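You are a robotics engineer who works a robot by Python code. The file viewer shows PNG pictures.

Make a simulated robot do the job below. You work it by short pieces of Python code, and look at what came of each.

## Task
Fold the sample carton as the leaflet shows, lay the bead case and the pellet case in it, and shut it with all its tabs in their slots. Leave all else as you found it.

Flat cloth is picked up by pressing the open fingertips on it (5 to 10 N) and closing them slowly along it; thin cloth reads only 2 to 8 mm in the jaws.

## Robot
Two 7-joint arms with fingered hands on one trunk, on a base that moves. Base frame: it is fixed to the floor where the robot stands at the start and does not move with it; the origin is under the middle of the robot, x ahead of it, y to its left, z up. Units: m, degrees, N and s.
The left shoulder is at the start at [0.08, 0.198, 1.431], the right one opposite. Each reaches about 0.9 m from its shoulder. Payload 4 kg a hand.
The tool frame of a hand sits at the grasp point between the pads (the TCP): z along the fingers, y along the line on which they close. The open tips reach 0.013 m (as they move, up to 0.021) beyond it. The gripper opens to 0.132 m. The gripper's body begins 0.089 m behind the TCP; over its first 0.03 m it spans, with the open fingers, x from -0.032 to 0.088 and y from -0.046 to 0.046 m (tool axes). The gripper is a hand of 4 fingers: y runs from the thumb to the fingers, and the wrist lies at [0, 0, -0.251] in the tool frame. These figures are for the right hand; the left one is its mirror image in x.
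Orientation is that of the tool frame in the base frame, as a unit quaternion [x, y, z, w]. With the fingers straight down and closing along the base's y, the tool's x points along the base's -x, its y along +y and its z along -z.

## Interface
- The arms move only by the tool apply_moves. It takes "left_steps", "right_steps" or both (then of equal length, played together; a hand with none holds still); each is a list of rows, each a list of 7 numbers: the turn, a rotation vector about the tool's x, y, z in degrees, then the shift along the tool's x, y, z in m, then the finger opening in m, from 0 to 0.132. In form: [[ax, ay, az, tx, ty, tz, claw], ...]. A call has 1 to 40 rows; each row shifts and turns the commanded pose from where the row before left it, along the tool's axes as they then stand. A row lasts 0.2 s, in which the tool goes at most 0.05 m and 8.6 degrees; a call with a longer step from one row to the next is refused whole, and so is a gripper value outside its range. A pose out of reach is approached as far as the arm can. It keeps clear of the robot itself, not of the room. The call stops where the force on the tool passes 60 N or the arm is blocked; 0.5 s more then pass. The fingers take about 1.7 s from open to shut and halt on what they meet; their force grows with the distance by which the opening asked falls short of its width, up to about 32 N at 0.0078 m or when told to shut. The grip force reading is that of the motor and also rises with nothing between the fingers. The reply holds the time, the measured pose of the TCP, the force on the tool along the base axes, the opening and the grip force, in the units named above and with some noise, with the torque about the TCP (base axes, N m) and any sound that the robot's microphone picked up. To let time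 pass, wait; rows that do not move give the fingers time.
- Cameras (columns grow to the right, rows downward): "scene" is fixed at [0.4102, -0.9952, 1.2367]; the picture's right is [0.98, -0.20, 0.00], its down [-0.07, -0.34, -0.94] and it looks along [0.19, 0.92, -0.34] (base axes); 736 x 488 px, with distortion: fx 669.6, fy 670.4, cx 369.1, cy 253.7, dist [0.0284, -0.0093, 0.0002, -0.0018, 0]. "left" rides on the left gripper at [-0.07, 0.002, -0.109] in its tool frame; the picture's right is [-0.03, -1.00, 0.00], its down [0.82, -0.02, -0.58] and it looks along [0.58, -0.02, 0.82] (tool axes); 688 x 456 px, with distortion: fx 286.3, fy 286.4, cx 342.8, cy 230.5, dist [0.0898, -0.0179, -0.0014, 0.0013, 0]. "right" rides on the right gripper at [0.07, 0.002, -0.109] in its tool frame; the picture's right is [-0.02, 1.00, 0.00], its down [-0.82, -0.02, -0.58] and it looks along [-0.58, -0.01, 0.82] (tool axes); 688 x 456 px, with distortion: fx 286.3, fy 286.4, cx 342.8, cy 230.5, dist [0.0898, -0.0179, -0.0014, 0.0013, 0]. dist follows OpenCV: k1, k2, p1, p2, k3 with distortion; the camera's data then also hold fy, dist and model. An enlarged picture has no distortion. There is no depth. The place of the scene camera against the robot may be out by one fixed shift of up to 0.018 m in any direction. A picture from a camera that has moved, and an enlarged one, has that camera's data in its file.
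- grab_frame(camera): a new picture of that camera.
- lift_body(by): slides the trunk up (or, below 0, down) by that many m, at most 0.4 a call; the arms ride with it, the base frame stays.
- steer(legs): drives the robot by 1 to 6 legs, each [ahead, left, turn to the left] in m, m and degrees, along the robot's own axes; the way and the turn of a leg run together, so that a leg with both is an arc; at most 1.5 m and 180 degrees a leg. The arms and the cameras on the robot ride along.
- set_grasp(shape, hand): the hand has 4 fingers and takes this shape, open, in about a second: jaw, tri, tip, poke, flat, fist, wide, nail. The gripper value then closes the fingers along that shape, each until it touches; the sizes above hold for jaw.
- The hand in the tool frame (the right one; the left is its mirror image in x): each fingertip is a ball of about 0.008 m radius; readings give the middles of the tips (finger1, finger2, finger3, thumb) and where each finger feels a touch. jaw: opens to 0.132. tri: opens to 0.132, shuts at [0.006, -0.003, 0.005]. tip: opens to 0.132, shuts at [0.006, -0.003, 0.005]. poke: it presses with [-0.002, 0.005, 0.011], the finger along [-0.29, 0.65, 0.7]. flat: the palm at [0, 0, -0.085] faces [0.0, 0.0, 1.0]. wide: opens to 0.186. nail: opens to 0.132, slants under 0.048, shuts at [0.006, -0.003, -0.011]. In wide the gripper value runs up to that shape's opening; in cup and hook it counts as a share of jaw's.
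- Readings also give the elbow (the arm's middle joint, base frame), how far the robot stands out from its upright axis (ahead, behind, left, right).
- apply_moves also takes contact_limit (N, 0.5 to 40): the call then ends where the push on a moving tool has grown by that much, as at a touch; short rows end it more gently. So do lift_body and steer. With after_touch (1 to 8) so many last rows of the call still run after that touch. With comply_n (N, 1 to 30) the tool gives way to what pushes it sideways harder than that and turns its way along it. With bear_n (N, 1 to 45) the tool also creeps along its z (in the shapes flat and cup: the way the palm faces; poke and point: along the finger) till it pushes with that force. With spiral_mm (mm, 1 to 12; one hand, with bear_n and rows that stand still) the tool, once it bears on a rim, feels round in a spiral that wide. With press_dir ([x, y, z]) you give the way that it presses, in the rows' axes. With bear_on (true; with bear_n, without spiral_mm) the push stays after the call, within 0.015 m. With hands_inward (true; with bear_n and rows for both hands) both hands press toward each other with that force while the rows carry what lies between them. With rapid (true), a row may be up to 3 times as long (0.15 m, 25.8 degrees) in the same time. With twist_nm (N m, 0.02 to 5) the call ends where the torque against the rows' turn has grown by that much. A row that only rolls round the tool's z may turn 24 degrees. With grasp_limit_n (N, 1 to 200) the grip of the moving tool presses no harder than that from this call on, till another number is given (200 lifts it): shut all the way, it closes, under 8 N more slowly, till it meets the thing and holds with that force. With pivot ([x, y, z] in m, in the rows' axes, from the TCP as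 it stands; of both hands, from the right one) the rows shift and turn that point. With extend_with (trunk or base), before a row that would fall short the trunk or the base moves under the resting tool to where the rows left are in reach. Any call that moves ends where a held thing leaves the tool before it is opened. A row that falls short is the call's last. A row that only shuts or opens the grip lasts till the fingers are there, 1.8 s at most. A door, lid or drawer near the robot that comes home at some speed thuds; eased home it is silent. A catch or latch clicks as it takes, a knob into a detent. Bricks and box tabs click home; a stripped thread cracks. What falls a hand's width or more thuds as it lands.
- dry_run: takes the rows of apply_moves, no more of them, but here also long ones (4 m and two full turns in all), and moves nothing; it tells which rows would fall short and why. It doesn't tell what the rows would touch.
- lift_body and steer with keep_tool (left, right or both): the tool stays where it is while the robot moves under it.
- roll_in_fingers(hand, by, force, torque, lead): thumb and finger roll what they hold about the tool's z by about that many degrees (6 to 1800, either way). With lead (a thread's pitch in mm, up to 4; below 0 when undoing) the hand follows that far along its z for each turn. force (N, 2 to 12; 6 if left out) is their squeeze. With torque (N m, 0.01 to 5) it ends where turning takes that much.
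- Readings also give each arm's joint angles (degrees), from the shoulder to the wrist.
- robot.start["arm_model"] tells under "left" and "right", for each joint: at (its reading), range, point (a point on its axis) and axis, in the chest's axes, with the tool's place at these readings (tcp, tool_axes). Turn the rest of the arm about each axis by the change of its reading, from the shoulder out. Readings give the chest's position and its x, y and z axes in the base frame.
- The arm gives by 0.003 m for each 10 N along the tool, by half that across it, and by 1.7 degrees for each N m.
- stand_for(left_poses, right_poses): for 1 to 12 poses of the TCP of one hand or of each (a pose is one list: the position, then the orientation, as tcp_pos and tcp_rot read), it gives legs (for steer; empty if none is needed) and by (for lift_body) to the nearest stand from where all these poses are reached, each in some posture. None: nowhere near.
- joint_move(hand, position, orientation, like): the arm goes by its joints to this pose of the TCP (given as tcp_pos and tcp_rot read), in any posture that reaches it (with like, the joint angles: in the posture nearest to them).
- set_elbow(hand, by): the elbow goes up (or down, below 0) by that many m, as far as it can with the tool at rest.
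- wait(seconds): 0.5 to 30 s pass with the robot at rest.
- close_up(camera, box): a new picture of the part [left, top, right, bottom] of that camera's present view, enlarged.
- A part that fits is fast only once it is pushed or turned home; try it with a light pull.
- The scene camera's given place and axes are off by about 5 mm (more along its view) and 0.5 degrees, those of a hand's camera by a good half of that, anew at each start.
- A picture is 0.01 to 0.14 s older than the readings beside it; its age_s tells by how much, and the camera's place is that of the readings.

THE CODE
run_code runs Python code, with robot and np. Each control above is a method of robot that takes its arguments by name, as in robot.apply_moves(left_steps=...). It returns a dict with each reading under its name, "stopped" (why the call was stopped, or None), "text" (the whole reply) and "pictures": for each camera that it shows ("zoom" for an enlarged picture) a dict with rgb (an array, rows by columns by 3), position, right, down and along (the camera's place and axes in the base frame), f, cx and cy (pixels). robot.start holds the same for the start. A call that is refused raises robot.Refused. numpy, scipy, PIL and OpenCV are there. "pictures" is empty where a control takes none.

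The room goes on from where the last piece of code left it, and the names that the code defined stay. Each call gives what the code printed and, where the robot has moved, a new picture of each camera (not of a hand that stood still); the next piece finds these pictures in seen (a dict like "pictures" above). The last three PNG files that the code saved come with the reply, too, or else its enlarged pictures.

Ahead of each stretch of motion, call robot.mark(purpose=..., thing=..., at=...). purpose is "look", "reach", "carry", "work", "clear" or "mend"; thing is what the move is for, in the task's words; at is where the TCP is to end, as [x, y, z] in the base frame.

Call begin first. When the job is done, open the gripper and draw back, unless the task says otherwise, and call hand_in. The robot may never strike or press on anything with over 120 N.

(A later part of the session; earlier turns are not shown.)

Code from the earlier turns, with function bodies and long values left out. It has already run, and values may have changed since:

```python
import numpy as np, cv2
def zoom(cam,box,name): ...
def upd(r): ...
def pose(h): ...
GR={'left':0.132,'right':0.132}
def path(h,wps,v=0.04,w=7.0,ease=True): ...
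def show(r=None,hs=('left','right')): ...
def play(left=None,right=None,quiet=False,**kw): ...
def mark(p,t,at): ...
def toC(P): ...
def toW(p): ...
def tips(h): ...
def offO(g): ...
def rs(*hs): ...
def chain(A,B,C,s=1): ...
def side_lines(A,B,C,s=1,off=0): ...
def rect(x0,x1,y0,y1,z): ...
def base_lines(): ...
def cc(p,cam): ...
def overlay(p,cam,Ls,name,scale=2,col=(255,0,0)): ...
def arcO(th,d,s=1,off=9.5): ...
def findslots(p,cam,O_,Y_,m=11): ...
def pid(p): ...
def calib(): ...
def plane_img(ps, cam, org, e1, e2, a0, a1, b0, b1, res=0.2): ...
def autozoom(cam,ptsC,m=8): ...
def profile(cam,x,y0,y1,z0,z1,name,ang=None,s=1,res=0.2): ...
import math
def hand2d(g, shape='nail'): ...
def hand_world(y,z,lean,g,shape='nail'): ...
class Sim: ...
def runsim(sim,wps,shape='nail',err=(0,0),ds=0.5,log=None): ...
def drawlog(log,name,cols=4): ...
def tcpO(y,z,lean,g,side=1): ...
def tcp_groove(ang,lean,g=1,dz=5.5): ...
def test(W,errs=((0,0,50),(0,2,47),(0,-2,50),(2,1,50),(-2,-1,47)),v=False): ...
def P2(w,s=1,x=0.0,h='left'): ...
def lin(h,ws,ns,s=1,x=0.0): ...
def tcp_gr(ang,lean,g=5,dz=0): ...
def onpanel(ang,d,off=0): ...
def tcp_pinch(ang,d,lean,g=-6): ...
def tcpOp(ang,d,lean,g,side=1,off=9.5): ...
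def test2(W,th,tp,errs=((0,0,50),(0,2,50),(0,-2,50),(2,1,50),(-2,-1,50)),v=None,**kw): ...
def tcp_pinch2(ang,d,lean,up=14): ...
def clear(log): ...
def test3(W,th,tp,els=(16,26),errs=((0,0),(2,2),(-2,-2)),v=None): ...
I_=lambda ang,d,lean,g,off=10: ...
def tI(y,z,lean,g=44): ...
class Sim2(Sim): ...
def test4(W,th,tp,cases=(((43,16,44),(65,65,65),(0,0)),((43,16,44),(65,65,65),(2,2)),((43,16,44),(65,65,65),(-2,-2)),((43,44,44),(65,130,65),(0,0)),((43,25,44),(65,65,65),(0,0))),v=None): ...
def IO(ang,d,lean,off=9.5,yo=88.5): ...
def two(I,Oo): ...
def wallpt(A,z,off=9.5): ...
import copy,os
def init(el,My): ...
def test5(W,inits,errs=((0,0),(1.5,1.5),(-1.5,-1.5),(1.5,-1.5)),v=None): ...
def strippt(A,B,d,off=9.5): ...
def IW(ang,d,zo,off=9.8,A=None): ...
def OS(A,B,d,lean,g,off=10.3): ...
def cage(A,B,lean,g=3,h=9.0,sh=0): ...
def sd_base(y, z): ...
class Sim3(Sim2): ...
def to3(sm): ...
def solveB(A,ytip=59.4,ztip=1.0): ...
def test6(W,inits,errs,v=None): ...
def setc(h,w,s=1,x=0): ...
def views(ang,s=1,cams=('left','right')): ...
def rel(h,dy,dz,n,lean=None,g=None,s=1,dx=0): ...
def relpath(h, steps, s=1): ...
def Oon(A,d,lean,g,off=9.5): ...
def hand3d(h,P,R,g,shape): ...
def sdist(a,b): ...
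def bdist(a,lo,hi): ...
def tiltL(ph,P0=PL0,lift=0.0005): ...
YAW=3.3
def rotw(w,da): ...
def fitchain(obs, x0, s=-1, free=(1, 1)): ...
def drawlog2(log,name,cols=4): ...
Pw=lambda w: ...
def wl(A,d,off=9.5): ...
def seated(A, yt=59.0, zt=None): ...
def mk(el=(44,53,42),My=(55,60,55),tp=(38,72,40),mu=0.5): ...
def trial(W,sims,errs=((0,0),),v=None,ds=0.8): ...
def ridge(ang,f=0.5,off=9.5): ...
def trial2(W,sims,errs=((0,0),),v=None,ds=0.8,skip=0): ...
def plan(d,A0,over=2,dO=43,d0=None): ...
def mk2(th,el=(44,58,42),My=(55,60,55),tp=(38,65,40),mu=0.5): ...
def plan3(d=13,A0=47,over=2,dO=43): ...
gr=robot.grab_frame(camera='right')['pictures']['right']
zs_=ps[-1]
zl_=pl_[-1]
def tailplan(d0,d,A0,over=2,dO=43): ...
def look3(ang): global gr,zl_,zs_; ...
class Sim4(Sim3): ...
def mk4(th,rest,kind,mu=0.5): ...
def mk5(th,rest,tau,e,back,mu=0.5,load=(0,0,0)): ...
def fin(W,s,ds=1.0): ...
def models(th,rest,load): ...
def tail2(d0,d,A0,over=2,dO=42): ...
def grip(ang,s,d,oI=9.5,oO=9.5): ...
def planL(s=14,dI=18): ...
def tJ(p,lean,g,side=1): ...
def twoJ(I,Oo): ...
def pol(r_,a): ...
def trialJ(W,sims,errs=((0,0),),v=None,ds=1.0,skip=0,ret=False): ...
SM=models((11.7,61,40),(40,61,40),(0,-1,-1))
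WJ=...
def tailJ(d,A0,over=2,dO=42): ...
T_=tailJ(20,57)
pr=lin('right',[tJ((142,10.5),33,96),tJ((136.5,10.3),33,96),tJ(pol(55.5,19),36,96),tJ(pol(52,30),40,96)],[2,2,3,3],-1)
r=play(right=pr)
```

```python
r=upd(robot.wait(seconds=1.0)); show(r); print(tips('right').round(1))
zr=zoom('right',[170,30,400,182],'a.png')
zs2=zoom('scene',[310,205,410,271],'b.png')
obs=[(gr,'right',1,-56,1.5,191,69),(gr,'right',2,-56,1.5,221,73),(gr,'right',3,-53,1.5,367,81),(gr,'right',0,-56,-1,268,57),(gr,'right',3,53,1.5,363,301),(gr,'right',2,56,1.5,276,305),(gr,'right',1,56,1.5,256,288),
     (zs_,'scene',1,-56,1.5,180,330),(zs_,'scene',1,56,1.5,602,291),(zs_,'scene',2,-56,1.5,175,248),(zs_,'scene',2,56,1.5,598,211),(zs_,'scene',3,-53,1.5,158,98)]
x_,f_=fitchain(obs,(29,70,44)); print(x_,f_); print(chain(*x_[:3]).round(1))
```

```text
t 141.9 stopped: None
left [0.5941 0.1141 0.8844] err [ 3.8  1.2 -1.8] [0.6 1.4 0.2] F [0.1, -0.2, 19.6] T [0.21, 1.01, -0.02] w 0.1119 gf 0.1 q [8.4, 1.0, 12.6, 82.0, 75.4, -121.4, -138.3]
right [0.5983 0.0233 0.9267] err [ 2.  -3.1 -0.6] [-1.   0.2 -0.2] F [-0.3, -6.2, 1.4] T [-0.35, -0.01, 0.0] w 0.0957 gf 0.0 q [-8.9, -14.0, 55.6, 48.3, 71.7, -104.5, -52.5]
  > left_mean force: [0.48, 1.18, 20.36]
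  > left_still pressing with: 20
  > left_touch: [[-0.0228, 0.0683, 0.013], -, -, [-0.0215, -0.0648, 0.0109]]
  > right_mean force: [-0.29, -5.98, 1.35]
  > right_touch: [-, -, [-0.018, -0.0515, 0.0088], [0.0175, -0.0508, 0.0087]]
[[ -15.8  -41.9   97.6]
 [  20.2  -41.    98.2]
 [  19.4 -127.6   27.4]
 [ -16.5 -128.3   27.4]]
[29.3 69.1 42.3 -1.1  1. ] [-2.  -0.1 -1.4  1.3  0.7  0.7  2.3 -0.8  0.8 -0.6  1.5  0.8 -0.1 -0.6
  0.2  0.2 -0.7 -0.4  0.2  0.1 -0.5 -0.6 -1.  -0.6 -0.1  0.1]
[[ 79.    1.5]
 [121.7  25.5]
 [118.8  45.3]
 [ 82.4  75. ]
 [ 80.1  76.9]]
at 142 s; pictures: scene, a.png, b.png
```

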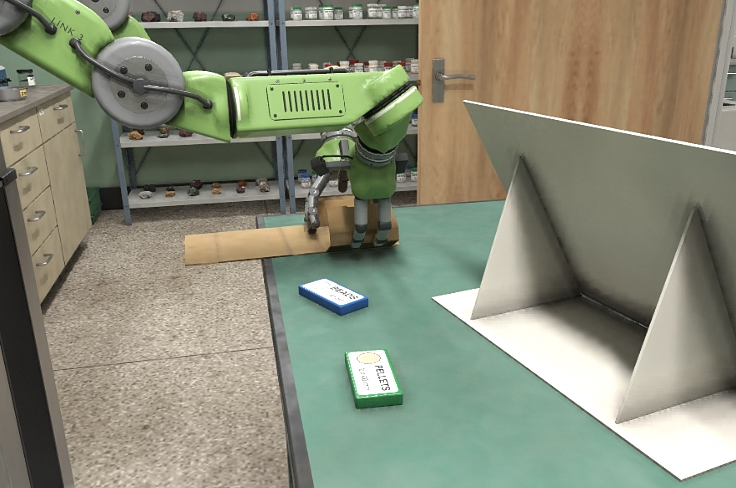

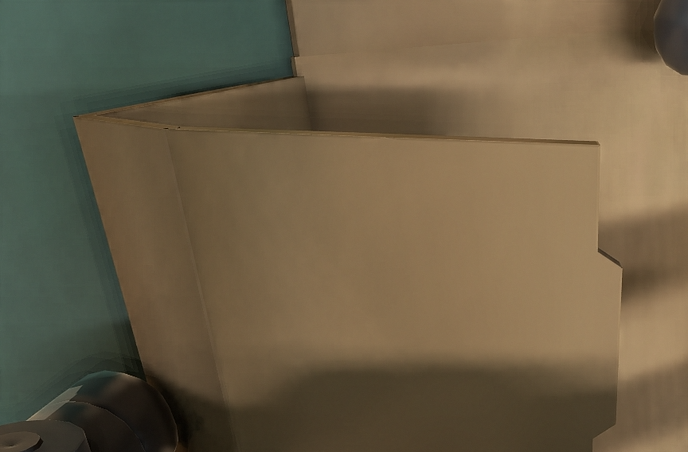

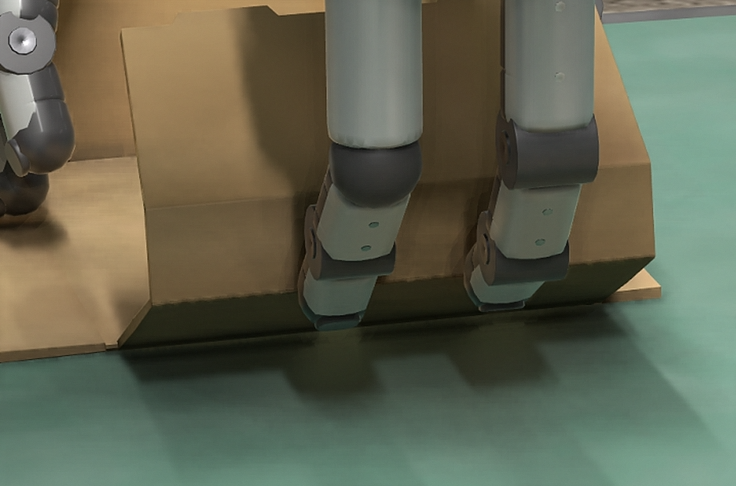

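```python
Wc_=[tJ((122.5,30),41,94),tJ((114.5,33),43,86),tJ(wl(67,42),44,64)]
print(np.round(Wc_,1))
pr=lin('right',Wc_,[2,3,4],-1)
mark('work','right side wall of the carton',pr[-1][0])
r=play(right=pr)
print(tips('right').round(1))
look3((65,69,43))
```

```text
[[84.3 69.9 41.  94. ]
 [80.6 71.4 43.  86. ]
 [78.9 67.8 44.  64. ]]
t 144.1 stopped: None
right [0.5957 0.0314 0.9275] err [-0.3 -0.5 -0.3] [-0.1  0.1 -0.1] F [-0.9, -1.1, 0.5] T [0.01, -0.01, 0.03] w 0.0616 gf 0.0 q [-7.9, -13.3, 53.7, 47.4, 76.0, -102.9, -55.9]
  > left_still pressing with: 20
  > left_touch: [[-0.0226, 0.0695, 0.0134], -, -, [-0.0219, -0.0656, 0.0108]]
  > right joints allow a turn about the tool's z of: [240.0, -120.0]
[[ -17.4  -51.1   88.3]
 [  17.4  -50.7   89. ]
 [  18.5 -104.3   36. ]
 [ -18.2 -105.3   35.8]]
at 144 s; pictures: scene, right, a.png, b.png, c.png
```

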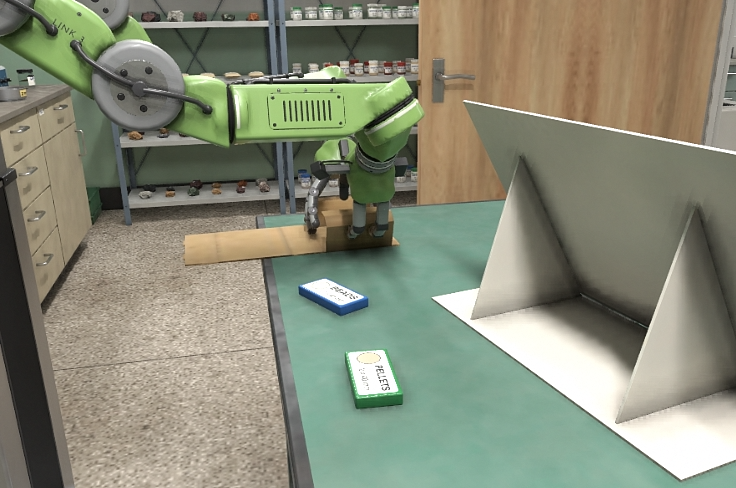

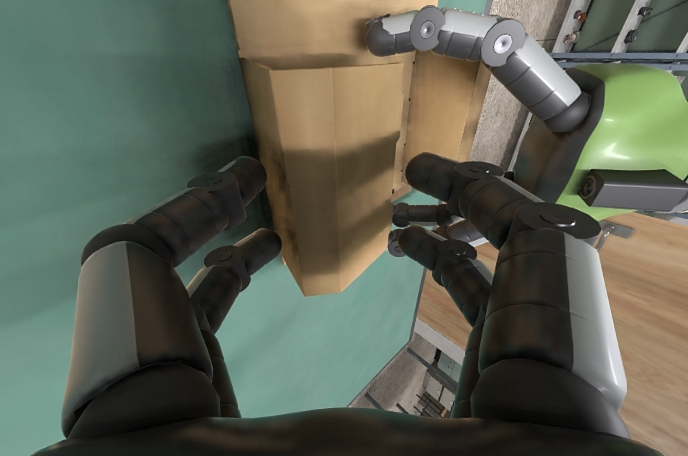

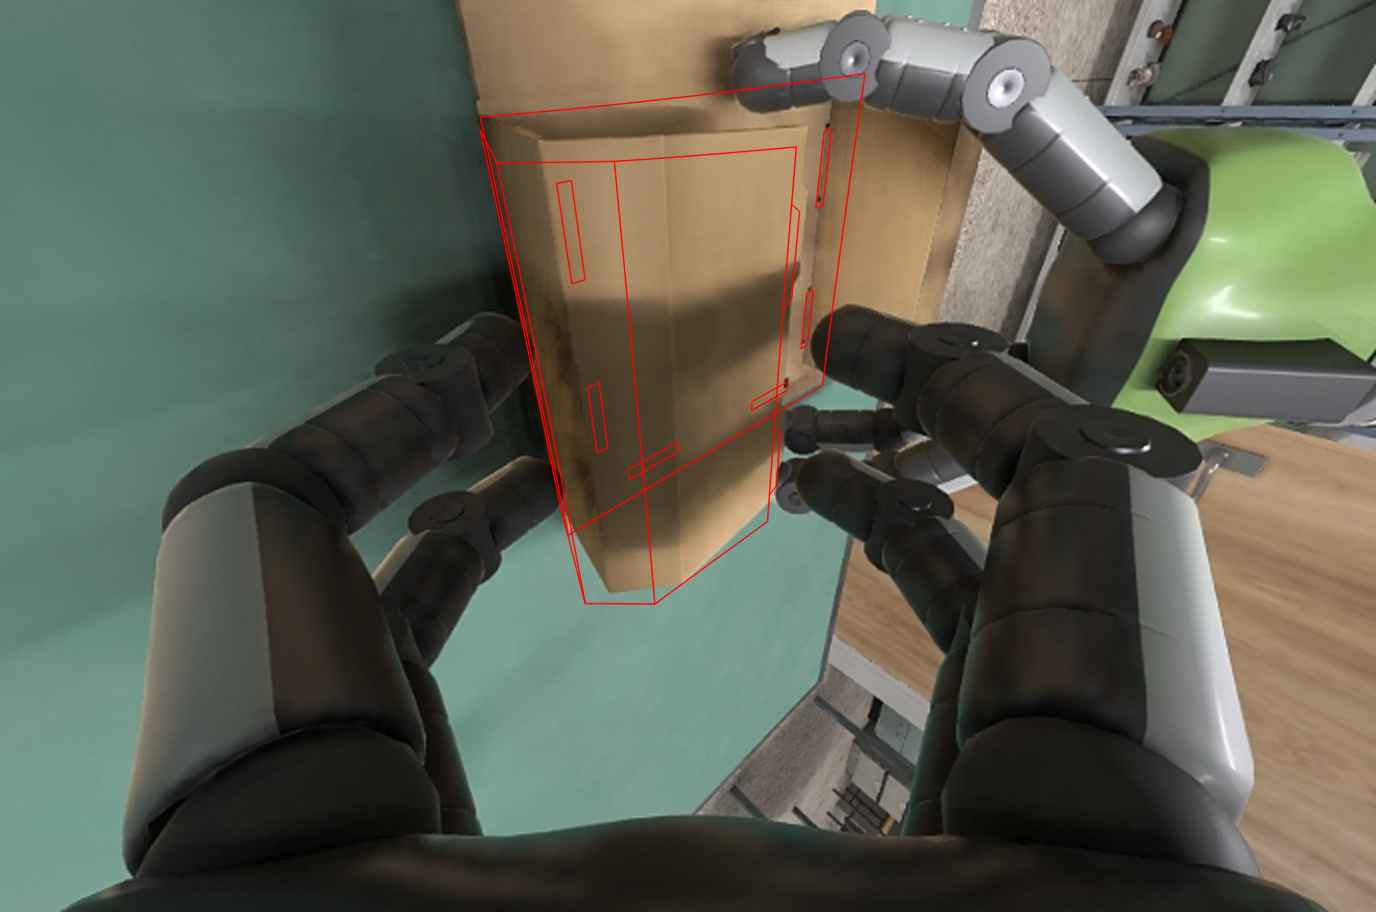

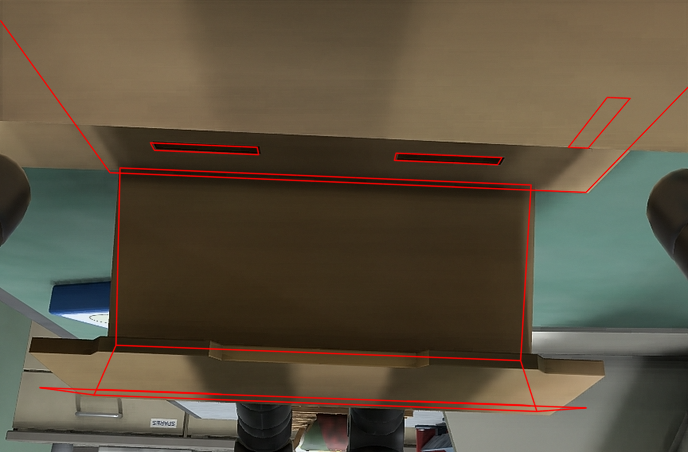

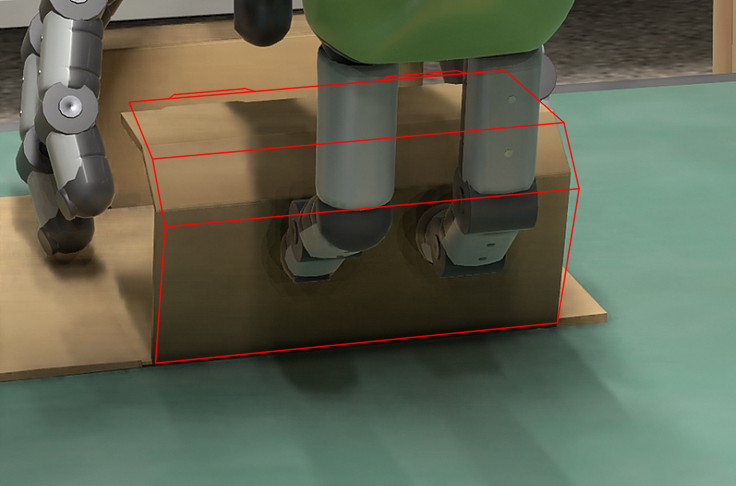

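```python
obs=[(gr,'right',1,-56,1.5,270,70),(gr,'right',2,-56,1.5,332,68),(gr,'right',3,-53,1.5,403,63),(gr,'right',0,-56,0,243,60),(gr,'right',2,56,1.5,341,293),(gr,'right',1,56,1.5,305,296),
     (zs_,'scene',1,-56,1.5,156,209),(zs_,'scene',1,56,1.5,570,172),(zs_,'scene',2,-56,1.5,144,148),(zs_,'scene',3,-53,1.5,121,114),(zl_,'left',3,-53,1.5,31,351),(zl_,'left',3,53,1.5,604,374),(zl_,'left',2,56,1.5,555,412)]
x_,f_=fitchain(obs,(77,69,44)); print(x_,f_); print(chain(*x_[:3]).round(1))
r=upd(robot.wait(seconds=0.6)); show(r,['right']); print(tips('right').round(1))
zr=zoom('right',[190,120,340,300],'a.png')
```

```text
[72.8 70.8 42.  -1.7  2.2] [-0.5  2.8 -0.4  2.4 -0.3  1.1 -0.  -0.3  0.3 -1.6 -0.3 -0.6 -1.  -0.1
 -1.5 -0.2 -1.7 -1.3 -1.4 -0.6 -2.9 -0.3 -2.1 -0.5 -2.7  0.3 -0.2  0.2]
[[79.   1.5]
 [93.5 48.3]
 [77.4 60.2]
 [30.6 55.6]
 [27.6 55.3]]
t 144.7 stopped: None
right [0.5957 0.0311 0.9272] err [-0.3 -0.8 -0.6] [-0.1  0.1 -0.1] F [-0.4, 0.2, 1.0] T [-0.01, 0.03, 0.03] w 0.0639 gf 0.0 q [-7.8, -13.3, 53.7, 47.4, 76.0, -102.9, -55.9]
  > left_mean force: [0.42, 0.42, 19.84]
  > left_still pressing with: 20
  > left_touch: [[-0.0231, 0.0697, 0.0131], -, -, [-0.0221, -0.0646, 0.0106]]
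  > right_mean force: [0.07, 0.15, 0.01]
[[ -17.8  -47.    90.1]
 [  17.5  -48.4   90.4]
 [  18.5 -104.6   35.7]
 [ -18.4 -104.    35.5]]
at 145 s; pictures: scene, a.png
```

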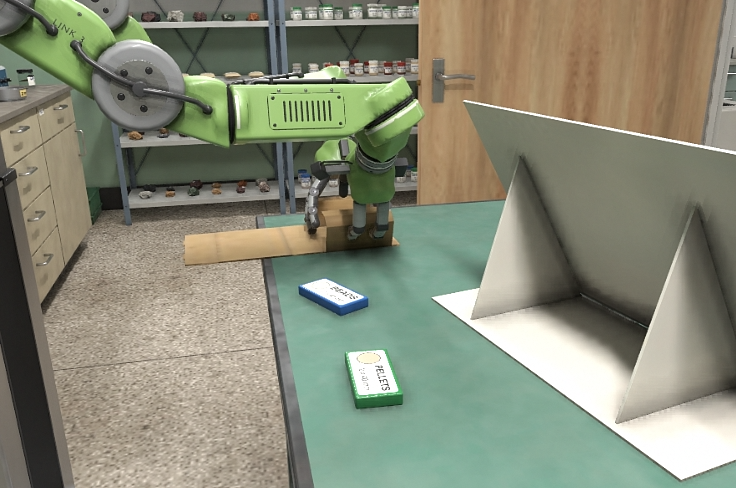

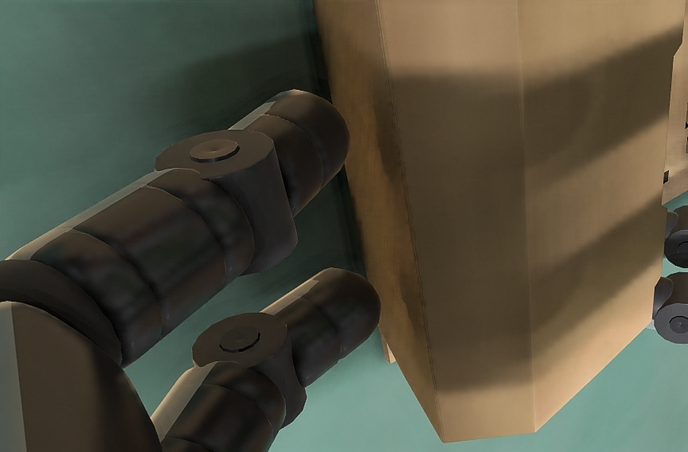

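```python
O=toW([-0.0005,0.0005,0])
th0=(74,71,42)
MODS=[(10,5,-6,0.25),(14,10,-6,0.12),(6,5,-4,0.6),(14,4,-6,0.5)]
SM=models(th0,(74,71,42),(-1,-1,-1))
for k in(0,3):
    s=copy.deepcopy(SM[k]); s.Mv[0]=90; s.kv[0]=90/np.radians(5); s.ks[0]=10; s.tr[0]=s.th[0]-0.3; s.tp[0]=s.th[0]; SM.append(s)
c_=toC(pose('right')[0])*1000; cur=(-c_[1],c_[2],44,64); print(cur)
def tailJ(d,A0,over=2,dO=42,dA=5,sl=1.2):
    W=[cur,twoJ(onpanel((73,71,42),d,10.5),wl(70,dO)),twoJ(onpanel(((A0+72)/2,86,54),d,9.5),wl((A0+70)/2,dO)),twoJ(onpanel((A0+1,102,64),d,9.5),wl(A0+1,dO))]
    for i,A in enumerate((A0,A0+dA,A0+2*dA)):
        s_=seated(A); W.append(twoJ(onpanel(s_,d+i*sl,9.5-over),wl(A,dO)))
    return W
for d,A0 in[(20,57),(26,62),(30,68)]:
    W=tailJ(d,A0); print(d,A0,np.round(W,1).tolist())
    trialJ(W,SM,errs=((0,0),(1.5,-1),(-1.5,1)),skip=2)
```

```text
(np.float64(80.09893633933618), np.float64(67.20000000000002), 44, 64)
20 57 [[80.1, 67.2, 44.0, 64.0], [82.0, 57.3, 33.7, 39.4], [85.5, 49.9, 24.8, 34.3], [88.4, 42.3, 13.7, 29.4], [89.2, 36.1, -1.3, 25.2], [85.9, 37.1, -5.6, 25.7], [82.5, 37.7, -9.9, 26.1]]
0 (0, 0)  60/110/52 56/122/58(59,1.0|10) 61/118/63(59,0.7|10) 66/113/67(59,0.5|9)
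0 (1.5, -1)  57/112/52 54/124/56(59,1.1|13) 59/120/60(59,0.8|13) 64/116/65(59,0.5|13)
0 (-1.5, 1)  62/108/52 58/122/53(54,3.4|15) 63/116/58(54,3.2|17) 68/111/64(54,3.0|18)
1 (0, 0)  58/105/58 56/121/59(59,1.1|10) 61/117/63(59,0.8|10) 66/113/68(59,0.6|9)
1 (1.5, -1)  55/107/59 54/124/57(59,1.2|14) 59/120/61(59,0.9|13) 64/115/66(59,0.6|13)
1 (-1.5, 1)  60/104/58 59/119/62(59,1.0|6) 64/115/66(59,0.8|6) 69/111/70(59,0.6|5)
2 (0, 0)  64/112/54(48,8.4|2) 56/123/57(58,1.0|10) 61/119/61(58,0.6|10) 66/114/66(59,0.4|10)
2 (1.5, -1)  62/115/53(50,7.1|2) 54/126/54(58,1.0|13) 59/122/58(58,0.6|13) 64/117/63(59,0.3|14)
2 (-1.5, 1)  65/109/54(46,10.9|2) 58/123/51(54,3.3|15) 63/118/56(54,3.0|17) 68/112/62(54,2.8|18)
3 (0, 0)  63/115/48(46,9.8|2) 56/129/43(53,3.2|17) 61/124/48(53,2.7|24) 65/118/55(53,2.4|28)
3 (1.5, -1)  62/117/48(48,8.3|2) 54/130/43(54,3.0|20) 59/126/48(55,1.6|25) 63/121/54(55,1.4|23)
3 (-1.5, 1)  64/111/49 58/127/44(52,3.4|15) 63/122/49(52,2.9|20) 68/116/56(52,2.6|23)
4 (0, 0)  68/116/54(50,3.8|4) 56/127/46(54,3.3|18) 61/122/51(54,2.9|20) 65/116/58(54,2.7|21)
4 (1.5, -1)  65/119/50(50,3.8|4) 54/131/43(54,3.1|19) 58/126/48(54,2.7|25) 63/120/55(55,1.6|21)
4 (-1.5, 1)  69/111/55(49,6.0|3) 58/124/48(53,3.4|16) 63/119/54(53,3.1|17) 68/113/60(53,2.9|19)
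5 (0, 0)  66/113/55(49,6.6|3) 56/132/38(52,3.2|16) 61/127/43(52,2.6|26) 65/121/50(52,2.4|29)
5 (1.5, -1)  65/117/53(51,4.4|3) 54/138/31(52,3.2|19) 58/133/35(51,2.5|30) 63/127/42(51,2.0|39)
5 (-1.5, 1)  67/109/56(47,8.9|3) 59/128/43(52,3.4|15) 63/123/48(52,2.9|20) 68/117/54(52,2.6|24)
26 62 [[80.1, 67.2, 44.0, 64.0], [78.7, 57.1, 30.0, 44.2], [80.3, 48.9, 17.5, 38.4], [82.4, 40.8, 2.7, 32.9], [84.3, 34.9, -10.8, 28.5], [81.2, 35.4, -15.1, 28.9], [78.0, 35.7, -19.5, 29.2]]
0 (0, 0)  67/110/55(47,8.5|2) 62/116/64(59,0.8|11) 67/112/69(59,0.6|10) 72/108/73(60,0.3|9)
0 (1.5, -1)  65/112/55(49,7.6|2) 60/119/62(59,0.9|16) 64/115/66(59,0.6|15) 69/110/71(60,0.3|15)
0 (-1.5, 1)  69/108/54(45,9.6|1) 64/114/67(59,0.8|6) 69/110/71(59,0.5|5) 74/106/75(60,0.3|4)
1 (0, 0)  63/105/60 62/116/65(59,0.9|11) 67/112/69(59,0.6|10) 72/108/73(60,0.4|9)
1 (1.5, -1)  61/107/60(50,11.5|2) 60/118/63(59,0.9|16) 64/114/67(59,0.6|15) 69/110/71(60,0.4|15)
1 (-1.5, 1)  65/103/59 64/114/67(59,0.9|6) 69/110/71(59,0.6|5) 74/106/75(60,0.4|4)
2 (0, 0)  71/111/57(49,4.5|1) 61/121/53(54,2.6|26) 66/118/57(54,1.2|24) 71/112/63(55,1.1|27)
2 (1.5, -1)  69/113/56(50,3.8|2) 59/122/58(58,0.5|17) 64/117/62(58,0.2|17) 69/113/67(58,0.0|18)
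2 (-1.5, 1)  71/107/57(46,7.2|1) 64/119/54(53,2.8|21) 68/114/59(53,2.4|27) 73/108/66(53,2.2|28)
3 (0, 0)  70/114/50(46,5.6|2) 62/126/44(51,3.1|29) 66/121/48(51,2.3|31) 71/114/56(51,2.1|35)
3 (1.5, -1)  69/117/49(48,3.8|2) 59/128/42(52,2.9|32) 64/124/47(52,2.2|34) 69/117/55(52,2.0|38)
3 (-1.5, 1)  70/111/50(44,8.5|2) 63/125/44(51,2.6|26) 68/120/49(51,2.0|36) 73/112/58(50,2.2|31)
4 (0, 0)  72/111/57(49,3.7|2) 62/118/62(58,0.6|12) 67/113/68(59,0.5|10) 72/108/72(59,0.3|9)
4 (1.5, -1)  70/113/56(50,3.7|4) 60/120/61(59,0.7|16) 64/115/65(59,0.4|16) 69/111/70(59,0.2|15)
4 (-1.5, 1)  73/108/57(47,5.9|2) 65/114/67(59,0.8|7) 69/110/71(59,0.5|5) 74/106/75(60,0.3|4)
5 (0, 0)  72/111/57(49,4.1|2) 62/125/45(51,3.1|29) 66/120/50(51,2.4|31) 71/114/57(51,2.2|34)
5 (1.5, -1)  70/114/54(49,3.7|4) 59/129/41(52,2.9|32) 64/124/45(51,2.1|35) 69/117/53(51,2.0|38)
5 (-1.5, 1)  72/107/58(47,7.0|2) 64/123/48(52,2.7|24) 68/118/53(51,2.1|33) 73/111/60(52,2.1|32)
30 68 [[80.1, 67.2, 44.0, 64.0], [76.6, 57.0, 27.9, 47.5], [75.9, 48.0, 11.7, 41.3], [76.8, 39.2, -6.8, 35.5], [79.9, 34.2, -18.5, 30.6], [76.8, 34.4, -22.8, 30.8], [73.8, 34.3, -27.2, 31.0]]
0 (0, 0)  73/109/56(47,5.5|1) 68/111/70(59,0.5|11) 73/107/74(60,0.3|10) 78/103/79(60,0.1|9)
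0 (1.5, -1)  72/111/57(49,4.4|1) 66/113/68(59,0.5|16) 71/109/72(60,0.3|16) 76/105/77(60,0.1|15)
0 (-1.5, 1)  74/106/56(45,6.9|1) 71/108/73(60,0.6|5) 76/104/77(60,0.3|4) 80/100/81(60,0.1|3)
1 (0, 0)  70/105/60(47,8.6|1) 68/110/71(60,0.6|11) 73/106/75(60,0.4|10) 78/102/79(60,0.2|8)
1 (1.5, -1)  68/106/61(49,7.8|1) 66/113/69(60,0.6|16) 71/108/73(60,0.4|16) 76/104/78(60,0.2|14)
1 (-1.5, 1)  72/103/60(45,9.5|1) 71/108/74(60,0.8|6) 76/104/77(60,0.3|4) 80/100/81(60,0.1|3)
2 (0, 0)  76/108/57(47,3.7|2) 68/115/61(55,1.5|24) 72/109/66(55,1.2|25) 77/104/72(55,1.2|28)
2 (1.5, -1)  73/111/57(49,3.7|2) 66/116/60(55,1.9|32) 71/111/64(55,1.4|33) 76/107/72(58,-0.3|21)
2 (-1.5, 1)  77/106/58(46,4.4|1) 70/108/70(57,2.1|17) 75/101/77(57,2.2|13) 80/96/83(58,2.3|12)
3 (0, 0)  75/113/50(45,3.8|2) 67/121/47(50,2.5|38) 72/115/53(50,1.9|41) 77/108/61(50,1.8|44)
3 (1.5, -1)  72/115/49(47,3.8|2) 65/124/45(51,2.2|40) 70/118/52(51,1.7|44) 75/110/60(51,1.6|47)
3 (-1.5, 1)  76/110/51(44,5.1|1) 70/118/49(49,2.6|34) 74/113/55(49,2.1|37) 79/105/63(49,2.0|40)
4 (0, 0)  74/109/56(47,5.1|1) 68/113/63(55,1.9|24) 73/107/74(60,0.2|10) 78/103/78(60,0.0|8)
4 (1.5, -1)  73/111/57(49,3.7|2) 66/113/68(60,0.5|17) 71/109/73(60,0.3|16) 76/105/77(60,0.1|14)
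4 (-1.5, 1)  74/106/56(45,7.3|1) 71/109/72(59,0.5|6) 75/105/76(60,0.3|4) 80/101/81(60,0.1|4)
5 (0, 0)  74/113/50(45,4.1|1) 67/123/44(49,2.4|38) 72/117/50(49,1.8|42) 77/110/59(49,1.7|46)
5 (1.5, -1)  72/115/50(47,3.8|3) 65/127/41(50,2.1|41) 70/120/48(50,1.6|46) 75/105/68(53,2.4|42)
5 (-1.5, 1)  74/110/51(44,6.4|1) 70/119/48(49,2.7|36) 74/114/53(48,2.0|38) 79/106/61(49,1.9|41)
at 145 s; pictures: none, as the robot has not moved
```

```python
d=26
Wd_=[twoJ(onpanel((73,71,42),d,10.5),wl(69,42)),twoJ(onpanel((68,84,56),d,9.5),wl(66,42)),twoJ(onpanel((64,98,66),d,9.5),wl(63,42))]
print(np.round(Wd_,1)); trialJ([cur]+Wd_,SM)
rs('right')
pr=lin('right',Wd_,[4,3,3],-1)
mark('work','inner panel of the right side wall',pr[-1][0])
r=play(right=pr)
print(tips('right').round(1))
look3((65,103,59))
profile('right',56,-20,-130,-10,70,'a.png',(65,103,59),-1,res=0.16)
```

```text
[[79.1 56.9 30.1 44.9]
 [80.  49.  17.5 39. ]
 [82.2 41.7  4.8 33.7]]
0 (0, 0)  74/71/42 73/87/51 68/108/54(45,10.0|2)
1 (0, 0)  74/71/42 74/87/52 65/103/59
2 (0, 0)  74/71/42 72/87/51 71/108/57(47,7.1|1)
3 (0, 0)  74/71/42 72/88/49 70/111/50(44,8.5|2)
4 (0, 0)  74/71/42 73/87/51 72/108/58(47,6.1|2)
5 (0, 0)  74/71/42 72/87/51 71/107/57(46,7.1|2)
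t 147.2 stopped: None
right [0.5963 0.0286 0.9007] err [ 0.6 -0.4 -1. ] [-0.2  0.3 -0.4] F [-0.5, 0.7, 0.7] T [-0.02, 0.01, 0.0] w 0.0356 gf 0.2 q [-27.8, -6.0, 56.2, 41.8, 39.8, -110.0, -29.3]
  > left_still pressing with: 20
  > left_touch: [[-0.0229, 0.0692, 0.0133], -, -, [-0.0225, -0.0653, 0.0117]]
  > right_touch: [[0.0179, 0.0213, 0.0107], [-0.0177, 0.0213, 0.0104], -, -]
  > right joints allow a turn about the tool's z of: [210.0, -150.0]
[[ -16.8  -55.9   37.2]
 [  18.2  -55.6   36.9]
 [  18.7 -106.9   33.8]
 [ -17.4 -106.2   33.4]]
at 147 s; pictures: scene, right, b.png, c.png, a.png
```

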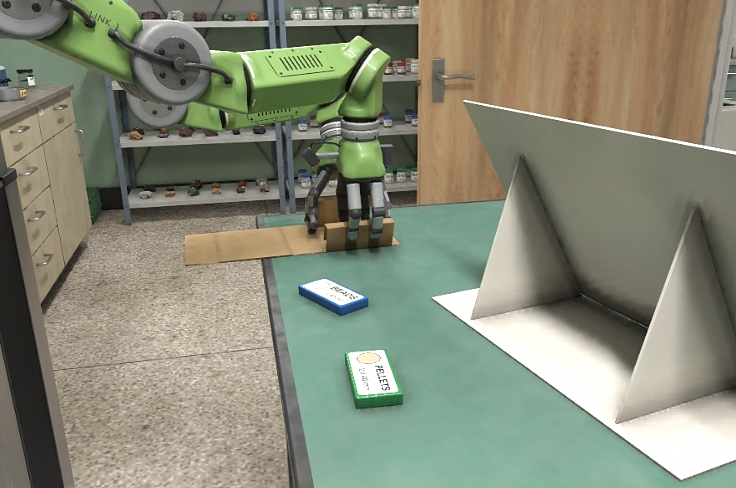

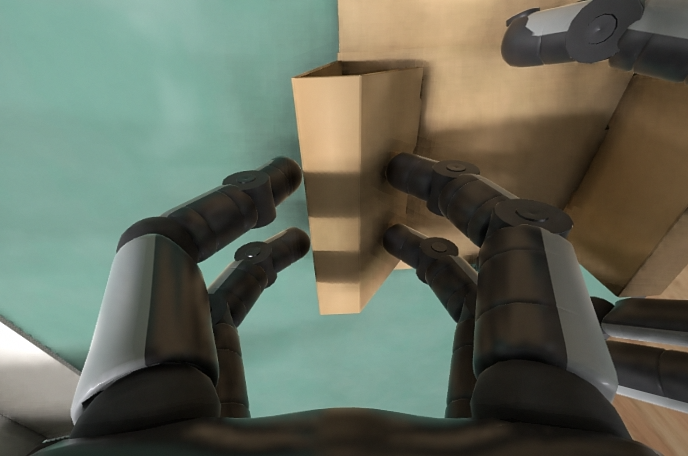

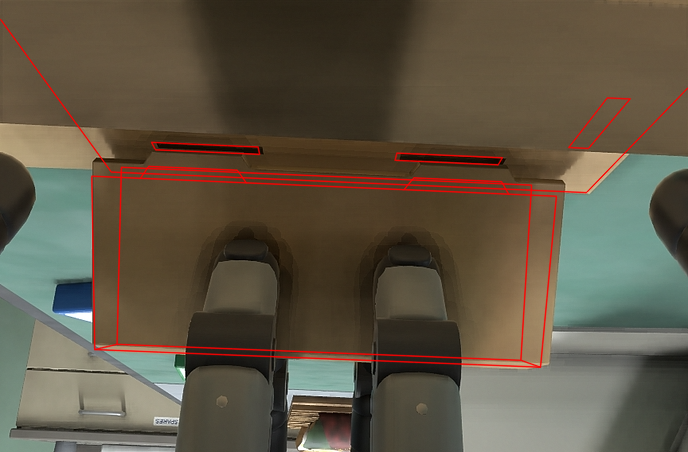

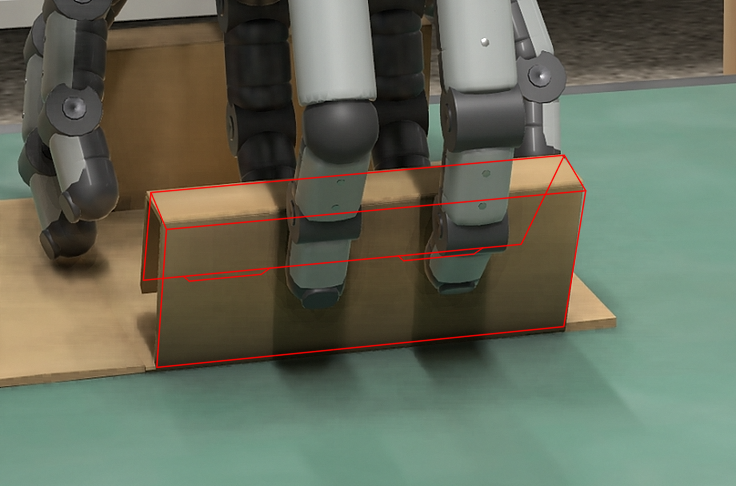

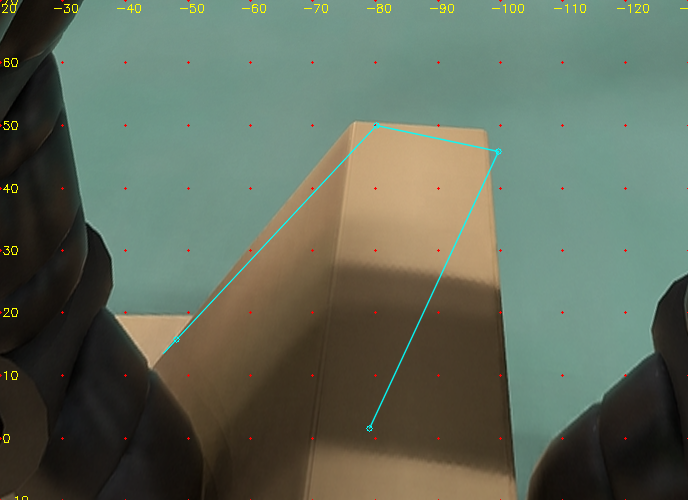

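```python
obs=[(gr,'right',1,-56,1.5,292,78),(gr,'right',2,-56,1.5,361,75),(gr,'right',3,-53,1.5,423,67),(gr,'right',0,-56,0,338,61),(gr,'right',2,56,1.5,360,313),(gr,'right',1,56,1.5,320,314),
     (zs_,'scene',1,-56,1.5,160,222),(zs_,'scene',1,56,1.5,580,185),(zs_,'scene',2,-56,1.5,147,191),(zs_,'scene',2,56,1.5,560,155),(zs_,'scene',3,-53,0,141,290),(zl_,'left',3,-53,1.5,92,163),(zl_,'left',3,53,1.5,565,184),(zl_,'left',2,56,1.5,550,365),(zl_,'left',2,-56,1.5,94,351)]
x_,f_=fitchain(obs,(70,107,52)); print(x_,f_); print(chain(*x_[:3]).round(1))
print({k:v[1].round(1) for k,v in findslots(zl_,'left',O,YAW).items()})
c_=toC(pose('right')[0])*1000; cur=(-c_[1],c_[2],4.8,34.5); print(cur)
th0=tuple(x_[:3])
SM=models(th0,(74,71,42),(-1,1,1))
for k in(0,3):
    s=copy.deepcopy(SM[k]); s.Mv[0]=90; s.kv[0]=90/np.radians(5); s.ks[0]=10; s.tr[0]=s.th[0]-0.3; s.tp[0]=s.th[0]; SM.append(s)
print(onpanel(th0,26,9.5),[ (A,onpanel(seated(A),26,9.5).round(1),wl(A,42).round(1)) for A in(55,60,65,70)])
for nm,Ws in{'a':[twoJ((63,35),wl(62,42)),twoJ((66,30),wl(60,42)),twoJ((64.5,26),wl(62,42)),twoJ((61,24),wl(68,42))],
             'b':[twoJ((64,37),wl(60,42)),twoJ((69,33),wl(57,42)),twoJ((68,28),wl(58,42)),twoJ((63,25),wl(65,42))],
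             'c':[twoJ((62,38),wl(65,42)),twoJ((65,34),wl(65,42)),twoJ((62.5,28),wl(66,42)),twoJ((59,24),wl(71,42))]}.items():
    print(nm,np.round(Ws,1).tolist()); trialJ([cur]+Ws,SM,errs=((0,0),(1.5,-1),(-1.5,1)),ds=0.6)
```

```text
[ 69.4 107.5  52.7  -0.3  -0.1] [-1.   1.  -0.3  1.2 -0.2  0.   0.6 -0.1  0.4 -1.2  0.1 -1.1  0.8 -1.1
  0.5 -1.5 -0.3 -0.8 -0.6 -1.1 -0.1 -0.5 -1.  -0.3 -1.3 -0.4 -1.2 -0.3
 -1.1 -1.  -0.  -0. ]
[[79.   1.5]
 [96.2 47.4]
 [76.3 48.4]
 [45.8 12.7]
 [43.9 10.4]]
{'RB': array([ 0.3, -0.2])}
(np.float64(82.62932929704698), np.float64(40.69999999999995), 4.8, 34.5)
[52.1838 34.8056] [(55, array([64.7, 26.5]), array([110.9,  30.5])), (60, array([62.5, 26.7]), array([108.2,  33.1])), (65, array([60.3, 26.7]), array([105.4,  35.6])), (70, array([58.1, 26.5]), array([102.3,  37.7]))]
a [[85.2, 39.6, 1.1, 28.1], [86.7, 36.5, -4.2, 26.3], [84.9, 35.0, -10.8, 27.4], [80.8, 35.2, -16.8, 28.4]]
0 (0, 0)  62/115/57(53,5.3|2) 60/120/59(58,0.8|8) 62/118/63(59,0.6|15) 68/112/68(59,0.3|15)
0 (1.5, -1)  59/117/57(54,4.7|2) 57/121/60(59,1.0|11) 59/120/61(59,0.6|20) 65/114/66(59,0.3|20)
0 (-1.5, 1)  64/114/56(51,5.8|2) 61/119/54(54,3.4|15) 63/118/56(54,2.6|24) 69/112/64(55,1.7|22)
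1 (0, 0)  62/116/55(52,5.3|2) 59/121/55(55,2.8|15) 61/121/55(55,1.8|24) 68/112/69(59,0.4|14)
1 (1.5, -1)  59/118/56(54,4.7|2) 57/121/60(59,1.1|11) 59/119/62(59,0.7|20) 65/114/67(60,0.4|20)
1 (-1.5, 1)  64/115/54(51,5.8|2) 61/119/54(54,3.4|15) 64/115/66(59,0.7|11) 70/109/71(59,0.4|10)
2 (0, 0)  62/115/58(53,5.1|1) 59/122/53(55,2.4|15) 61/122/53(55,1.7|24) 67/116/60(55,1.3|26)
2 (1.5, -1)  60/117/59(55,3.9|1) 57/122/59(59,0.9|11) 59/121/59(59,0.4|20) 65/116/65(59,0.1|20)
2 (-1.5, 1)  64/112/58(52,5.9|2) 61/119/55(54,3.3|14) 64/120/54(55,1.5|24) 69/113/62(55,1.3|22)
3 (0, 0)  62/117/54(52,5.4|2) 59/124/49(53,3.1|17) 61/125/50(54,1.3|29) 67/118/57(55,1.0|26)
3 (1.5, -1)  59/119/54(53,4.7|2) 57/126/49(55,2.1|17) 59/126/49(55,1.4|27) 65/118/57(55,1.4|33)
3 (-1.5, 1)  64/115/55(50,6.0|2) 61/122/50(53,3.3|15) 63/122/51(53,2.4|29) 69/114/58(53,2.0|34)
4 (0, 0)  64/114/60(54,3.7|4) 60/118/62(59,1.0|8) 62/117/63(59,0.7|16) 68/112/69(59,0.4|14)
4 (1.5, -1)  61/116/59(55,3.7|4) 57/121/60(59,1.0|12) 59/120/61(59,0.6|20) 65/115/66(59,0.3|20)
4 (-1.5, 1)  66/113/60(53,4.0|2) 62/118/57(54,3.4|15) 64/118/58(55,1.9|20) 69/111/65(55,1.9|22)
5 (0, 0)  64/113/61(55,3.8|3) 59/122/54(55,2.5|15) 61/122/54(55,1.7|24) 68/115/64(58,0.1|18)
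5 (1.5, -1)  61/116/60(55,3.8|4) 57/122/58(58,0.9|12) 59/121/59(59,0.3|20) 65/116/64(59,0.0|20)
5 (-1.5, 1)  65/112/60(52,5.3|2) 62/119/55(54,3.3|15) 64/120/55(55,1.6|21) 69/113/62(55,1.5|22)
b [[86.6, 40.0, 5.0, 28.4], [89.6, 37.3, 2.0, 24.9], [88.2, 35.0, -5.6, 25.5], [83.0, 35.1, -14.0, 27.7]]
0 (0, 0)  60/113/57(52,8.0|2) 56/118/64(60,2.0|6) 57/121/60(59,0.9|17) 65/115/66(59,0.5|16)
0 (1.5, -1)  57/115/57(53,7.3|2) 54/119/62(60,2.2|9) 55/124/57(59,0.8|21) 62/117/64(59,0.4|21)
0 (-1.5, 1)  62/112/56(50,8.5|2) 59/117/65(59,1.7|3) 60/119/62(59,0.8|13) 67/112/69(59,0.5|12)
1 (0, 0)  60/115/54(51,7.9|2) 57/121/60(59,1.3|4) 57/121/60(59,0.9|17) 65/115/66(59,0.5|16)
1 (1.5, -1)  57/117/55(52,7.3|2) 54/123/57(59,1.3|8) 55/124/57(59,0.8|21) 62/117/64(59,0.4|21)
1 (-1.5, 1)  62/114/53(49,8.5|2) 58/121/53(54,3.7|10) 59/123/53(55,2.0|19) 66/115/61(55,1.9|22)
2 (0, 0)  60/112/59(52,8.1|2) 56/116/66(60,2.6|7) 57/121/60(59,0.8|17) 65/115/66(59,0.4|16)
2 (1.5, -1)  57/114/59(54,7.3|2) 54/118/64(60,2.5|10) 55/124/57(59,0.7|20) 62/118/63(59,0.3|21)
2 (-1.5, 1)  62/110/59(51,8.7|2) 59/114/67(60,2.4|4) 60/119/62(59,0.8|13) 67/113/68(59,0.4|11)
3 (0, 0)  60/114/55(51,8.2|2) 56/118/63(60,2.0|6) 57/121/59(59,0.8|17) 65/115/66(59,0.4|16)
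3 (1.5, -1)  57/116/56(53,7.5|2) 54/120/62(60,2.2|9) 55/124/57(59,0.7|21) 62/118/63(59,0.3|21)
3 (-1.5, 1)  62/113/55(49,8.7|2) 59/117/64(59,1.7|3) 60/119/62(59,0.8|13) 67/113/68(59,0.4|11)
4 (0, 0)  64/113/61(54,3.8|3) 57/121/60(59,1.2|5) 58/121/60(59,0.8|17) 65/115/66(59,0.5|16)
4 (1.5, -1)  62/114/64(57,3.0|3) 54/123/58(59,1.3|8) 55/124/57(59,0.8|21) 62/117/64(59,0.4|21)
4 (-1.5, 1)  66/112/59(52,4.8|2) 59/120/55(55,3.6|10) 60/122/53(55,2.1|20) 66/115/61(55,1.9|22)
5 (0, 0)  63/112/63(54,4.8|3) 57/120/61(59,1.5|6) 58/121/60(59,0.8|17) 65/115/66(59,0.4|16)
5 (1.5, -1)  62/112/67(58,3.5|3) 54/121/60(59,1.8|9) 55/124/57(59,0.7|21) 62/118/63(59,0.3|21)
5 (-1.5, 1)  65/111/60(52,6.4|3) 60/117/64(59,1.3|4) 60/119/62(59,0.8|13) 67/113/68(59,0.4|11)
c [[84.0, 41.8, 3.2, 27.4], [85.0, 39.8, -2.2, 24.4], [82.7, 36.9, -10.7, 27.0], [78.8, 35.8, -18.3, 28.9]]
0 (0, 0)  65/112/57(50,6.7|2) 64/117/57(54,3.4|14) 65/115/59(54,2.8|22) 71/109/72(59,0.3|10)
0 (1.5, -1)  62/114/57(52,6.1|2) 61/118/57(55,2.7|14) 63/119/56(55,1.9|22) 68/113/62(55,1.6|28)
0 (-1.5, 1)  67/111/56(48,7.1|2) 66/116/56(52,3.4|13) 67/116/56(52,2.9|20) 73/107/74(59,0.3|5)
1 (0, 0)  65/114/53(49,6.6|2) 63/120/51(52,3.4|14) 66/114/67(59,0.6|9) 71/109/72(60,0.4|10)
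1 (1.5, -1)  62/116/54(51,6.1|2) 61/121/52(53,3.4|17) 63/116/65(59,0.7|14) 68/111/70(60,0.4|15)
1 (-1.5, 1)  67/113/53(47,7.1|2) 66/119/50(51,3.5|13) 67/112/63(54,3.0|18) 73/107/74(60,0.4|5)
2 (0, 0)  65/110/60(51,6.9|2) 64/113/66(58,2.3|9) 66/115/65(58,0.5|10) 71/110/70(59,0.2|12)
2 (1.5, -1)  62/111/61(53,6.5|2) 62/116/65(59,1.0|8) 63/116/65(59,0.6|13) 68/112/70(59,0.3|15)
2 (-1.5, 1)  67/108/60(50,7.4|2) 66/113/61(54,3.4|12) 67/113/61(54,2.8|18) 72/107/67(54,2.4|25)
3 (0, 0)  65/112/56(50,6.9|2) 64/117/56(53,3.4|14) 65/118/56(54,2.5|26) 70/112/62(54,2.1|32)
3 (1.5, -1)  62/114/56(52,6.4|2) 61/118/56(54,3.3|16) 63/121/54(55,1.6|22) 68/115/60(55,1.2|28)
3 (-1.5, 1)  67/111/55(48,7.4|2) 66/116/55(52,3.4|13) 67/117/55(52,2.6|23) 72/111/61(52,2.2|30)
4 (0, 0)  66/112/59(51,5.2|2) 64/117/57(54,3.4|15) 65/115/60(54,2.8|22) 71/109/72(59,0.3|10)
4 (1.5, -1)  65/113/61(54,3.8|3) 61/118/57(55,2.6|15) 63/119/56(55,1.9|23) 68/113/62(55,1.6|28)
4 (-1.5, 1)  67/110/57(49,6.9|2) 66/115/57(53,3.4|13) 67/114/59(53,2.9|20) 73/107/73(59,0.3|6)
5 (0, 0)  65/110/60(51,6.6|2) 64/115/60(54,3.3|14) 65/117/59(55,1.9|19) 70/111/64(55,1.7|23)
5 (1.5, -1)  64/112/62(54,4.9|3) 62/117/63(59,0.9|9) 63/117/63(59,0.4|14) 68/113/68(59,0.1|16)
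5 (-1.5, 1)  67/110/57(49,7.2|2) 66/115/58(53,3.4|13) 67/115/58(53,2.7|21) 72/109/64(53,2.3|27)
at 147 s; pictures: none, as the robot has not moved
```

```python
Ws=[twoJ((64.5,38),wl(59,42)),twoJ((70.5,34.5),wl(55,42))]
print(np.round(Ws,1)); trialJ([cur]+Ws,SM,errs=((0,0),(1.5,-1),(-1.5,1)),ds=0.6)
rs('right')
pr=lin('right',Ws,[3,3],-1)
mark('work','tabs of the right side wall into their slots',pr[-1][0])
r=play(right=pr)
print(tips('right').round(1))
look3((55,119,62))
profile('right',56,-20,-130,-10,70,'a.png',(55,119,62),-1,res=0.16)
zl2=zoom('left',[255,190,425,302],'b.png')
```

```text
[[87.2 40.3  6.9 28.6]
 [91.2 37.5  5.7 24.6]]
0 (0, 0)  59/112/57(51,9.4|2) 54/116/65(60,2.9|4)
0 (1.5, -1)  56/114/57(53,8.8|2) 52/117/65(60,3.2|8)
0 (-1.5, 1)  61/111/56(49,10.0|2) 57/115/66(59,2.8|2)
1 (0, 0)  59/115/53(50,9.4|2) 55/123/57(58,1.7|2)
1 (1.5, -1)  56/116/54(52,8.7|2) 52/124/57(59,1.6|4)
1 (-1.5, 1)  61/113/53(48,10.0|2) 57/121/54(55,3.8|6)
2 (0, 0)  59/110/60(52,9.6|2) 54/112/72(62,3.7|4)
2 (1.5, -1)  56/112/60(53,8.9|2) 52/113/71(62,3.7|7)
2 (-1.5, 1)  61/109/59(50,10.2|2) 57/111/72(61,3.7|3)
3 (0, 0)  59/113/55(51,9.6|2) 54/115/68(60,3.4|5)
3 (1.5, -1)  56/115/56(52,9.0|2) 52/116/66(61,3.6|8)
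3 (-1.5, 1)  61/112/54(49,10.2|2) 57/113/68(60,3.2|3)
4 (0, 0)  64/113/61(54,3.8|3) 56/121/60(59,1.4|4)
4 (1.5, -1)  62/114/64(57,3.0|3) 52/123/58(59,1.9|6)
4 (-1.5, 1)  66/112/59(52,5.2|2) 57/120/59(57,2.4|3)
5 (0, 0)  63/111/63(54,5.9|3) 55/117/65(60,2.7|5)
5 (1.5, -1)  61/111/67(57,4.6|3) 52/118/64(60,3.0|8)
5 (-1.5, 1)  64/110/60(51,7.0|3) 58/115/66(60,2.3|4)
t 148.8 stopped: None
right [0.5967 0.0228 0.8975] err [0.5 2.8 0. ] [ 0.   0.1 -0.4] F [0.2, 3.3, 0.6] T [0.11, 0.04, 0.0] w 0.0262 gf 7.6 q [-26.4, -7.4, 56.3, 43.0, 40.4, -109.1, -31.4]
  > left_still pressing with: 20
  > left_touch: [[-0.0234, 0.0692, 0.0128], -, -, [-0.0223, -0.0647, 0.0106]]
  > right_touch: [[0.0182, 0.013, 0.0059], [-0.0179, 0.0131, 0.007], [-0.0185, -0.0123, 0.0014], [0.0179, -0.0128, 0.0]]
  > right joints allow a turn about the tool's z of: [210.0, -150.0]
  > heard: click, click
[[ -17.4  -70.1   35.8]
 [  19.4  -70.4   35.1]
 [  18.4 -105.7   31.6]
 [ -17.5 -105.3   31.3]]
at 149 s; pictures: scene, right, c.png, a.png, b.png
```

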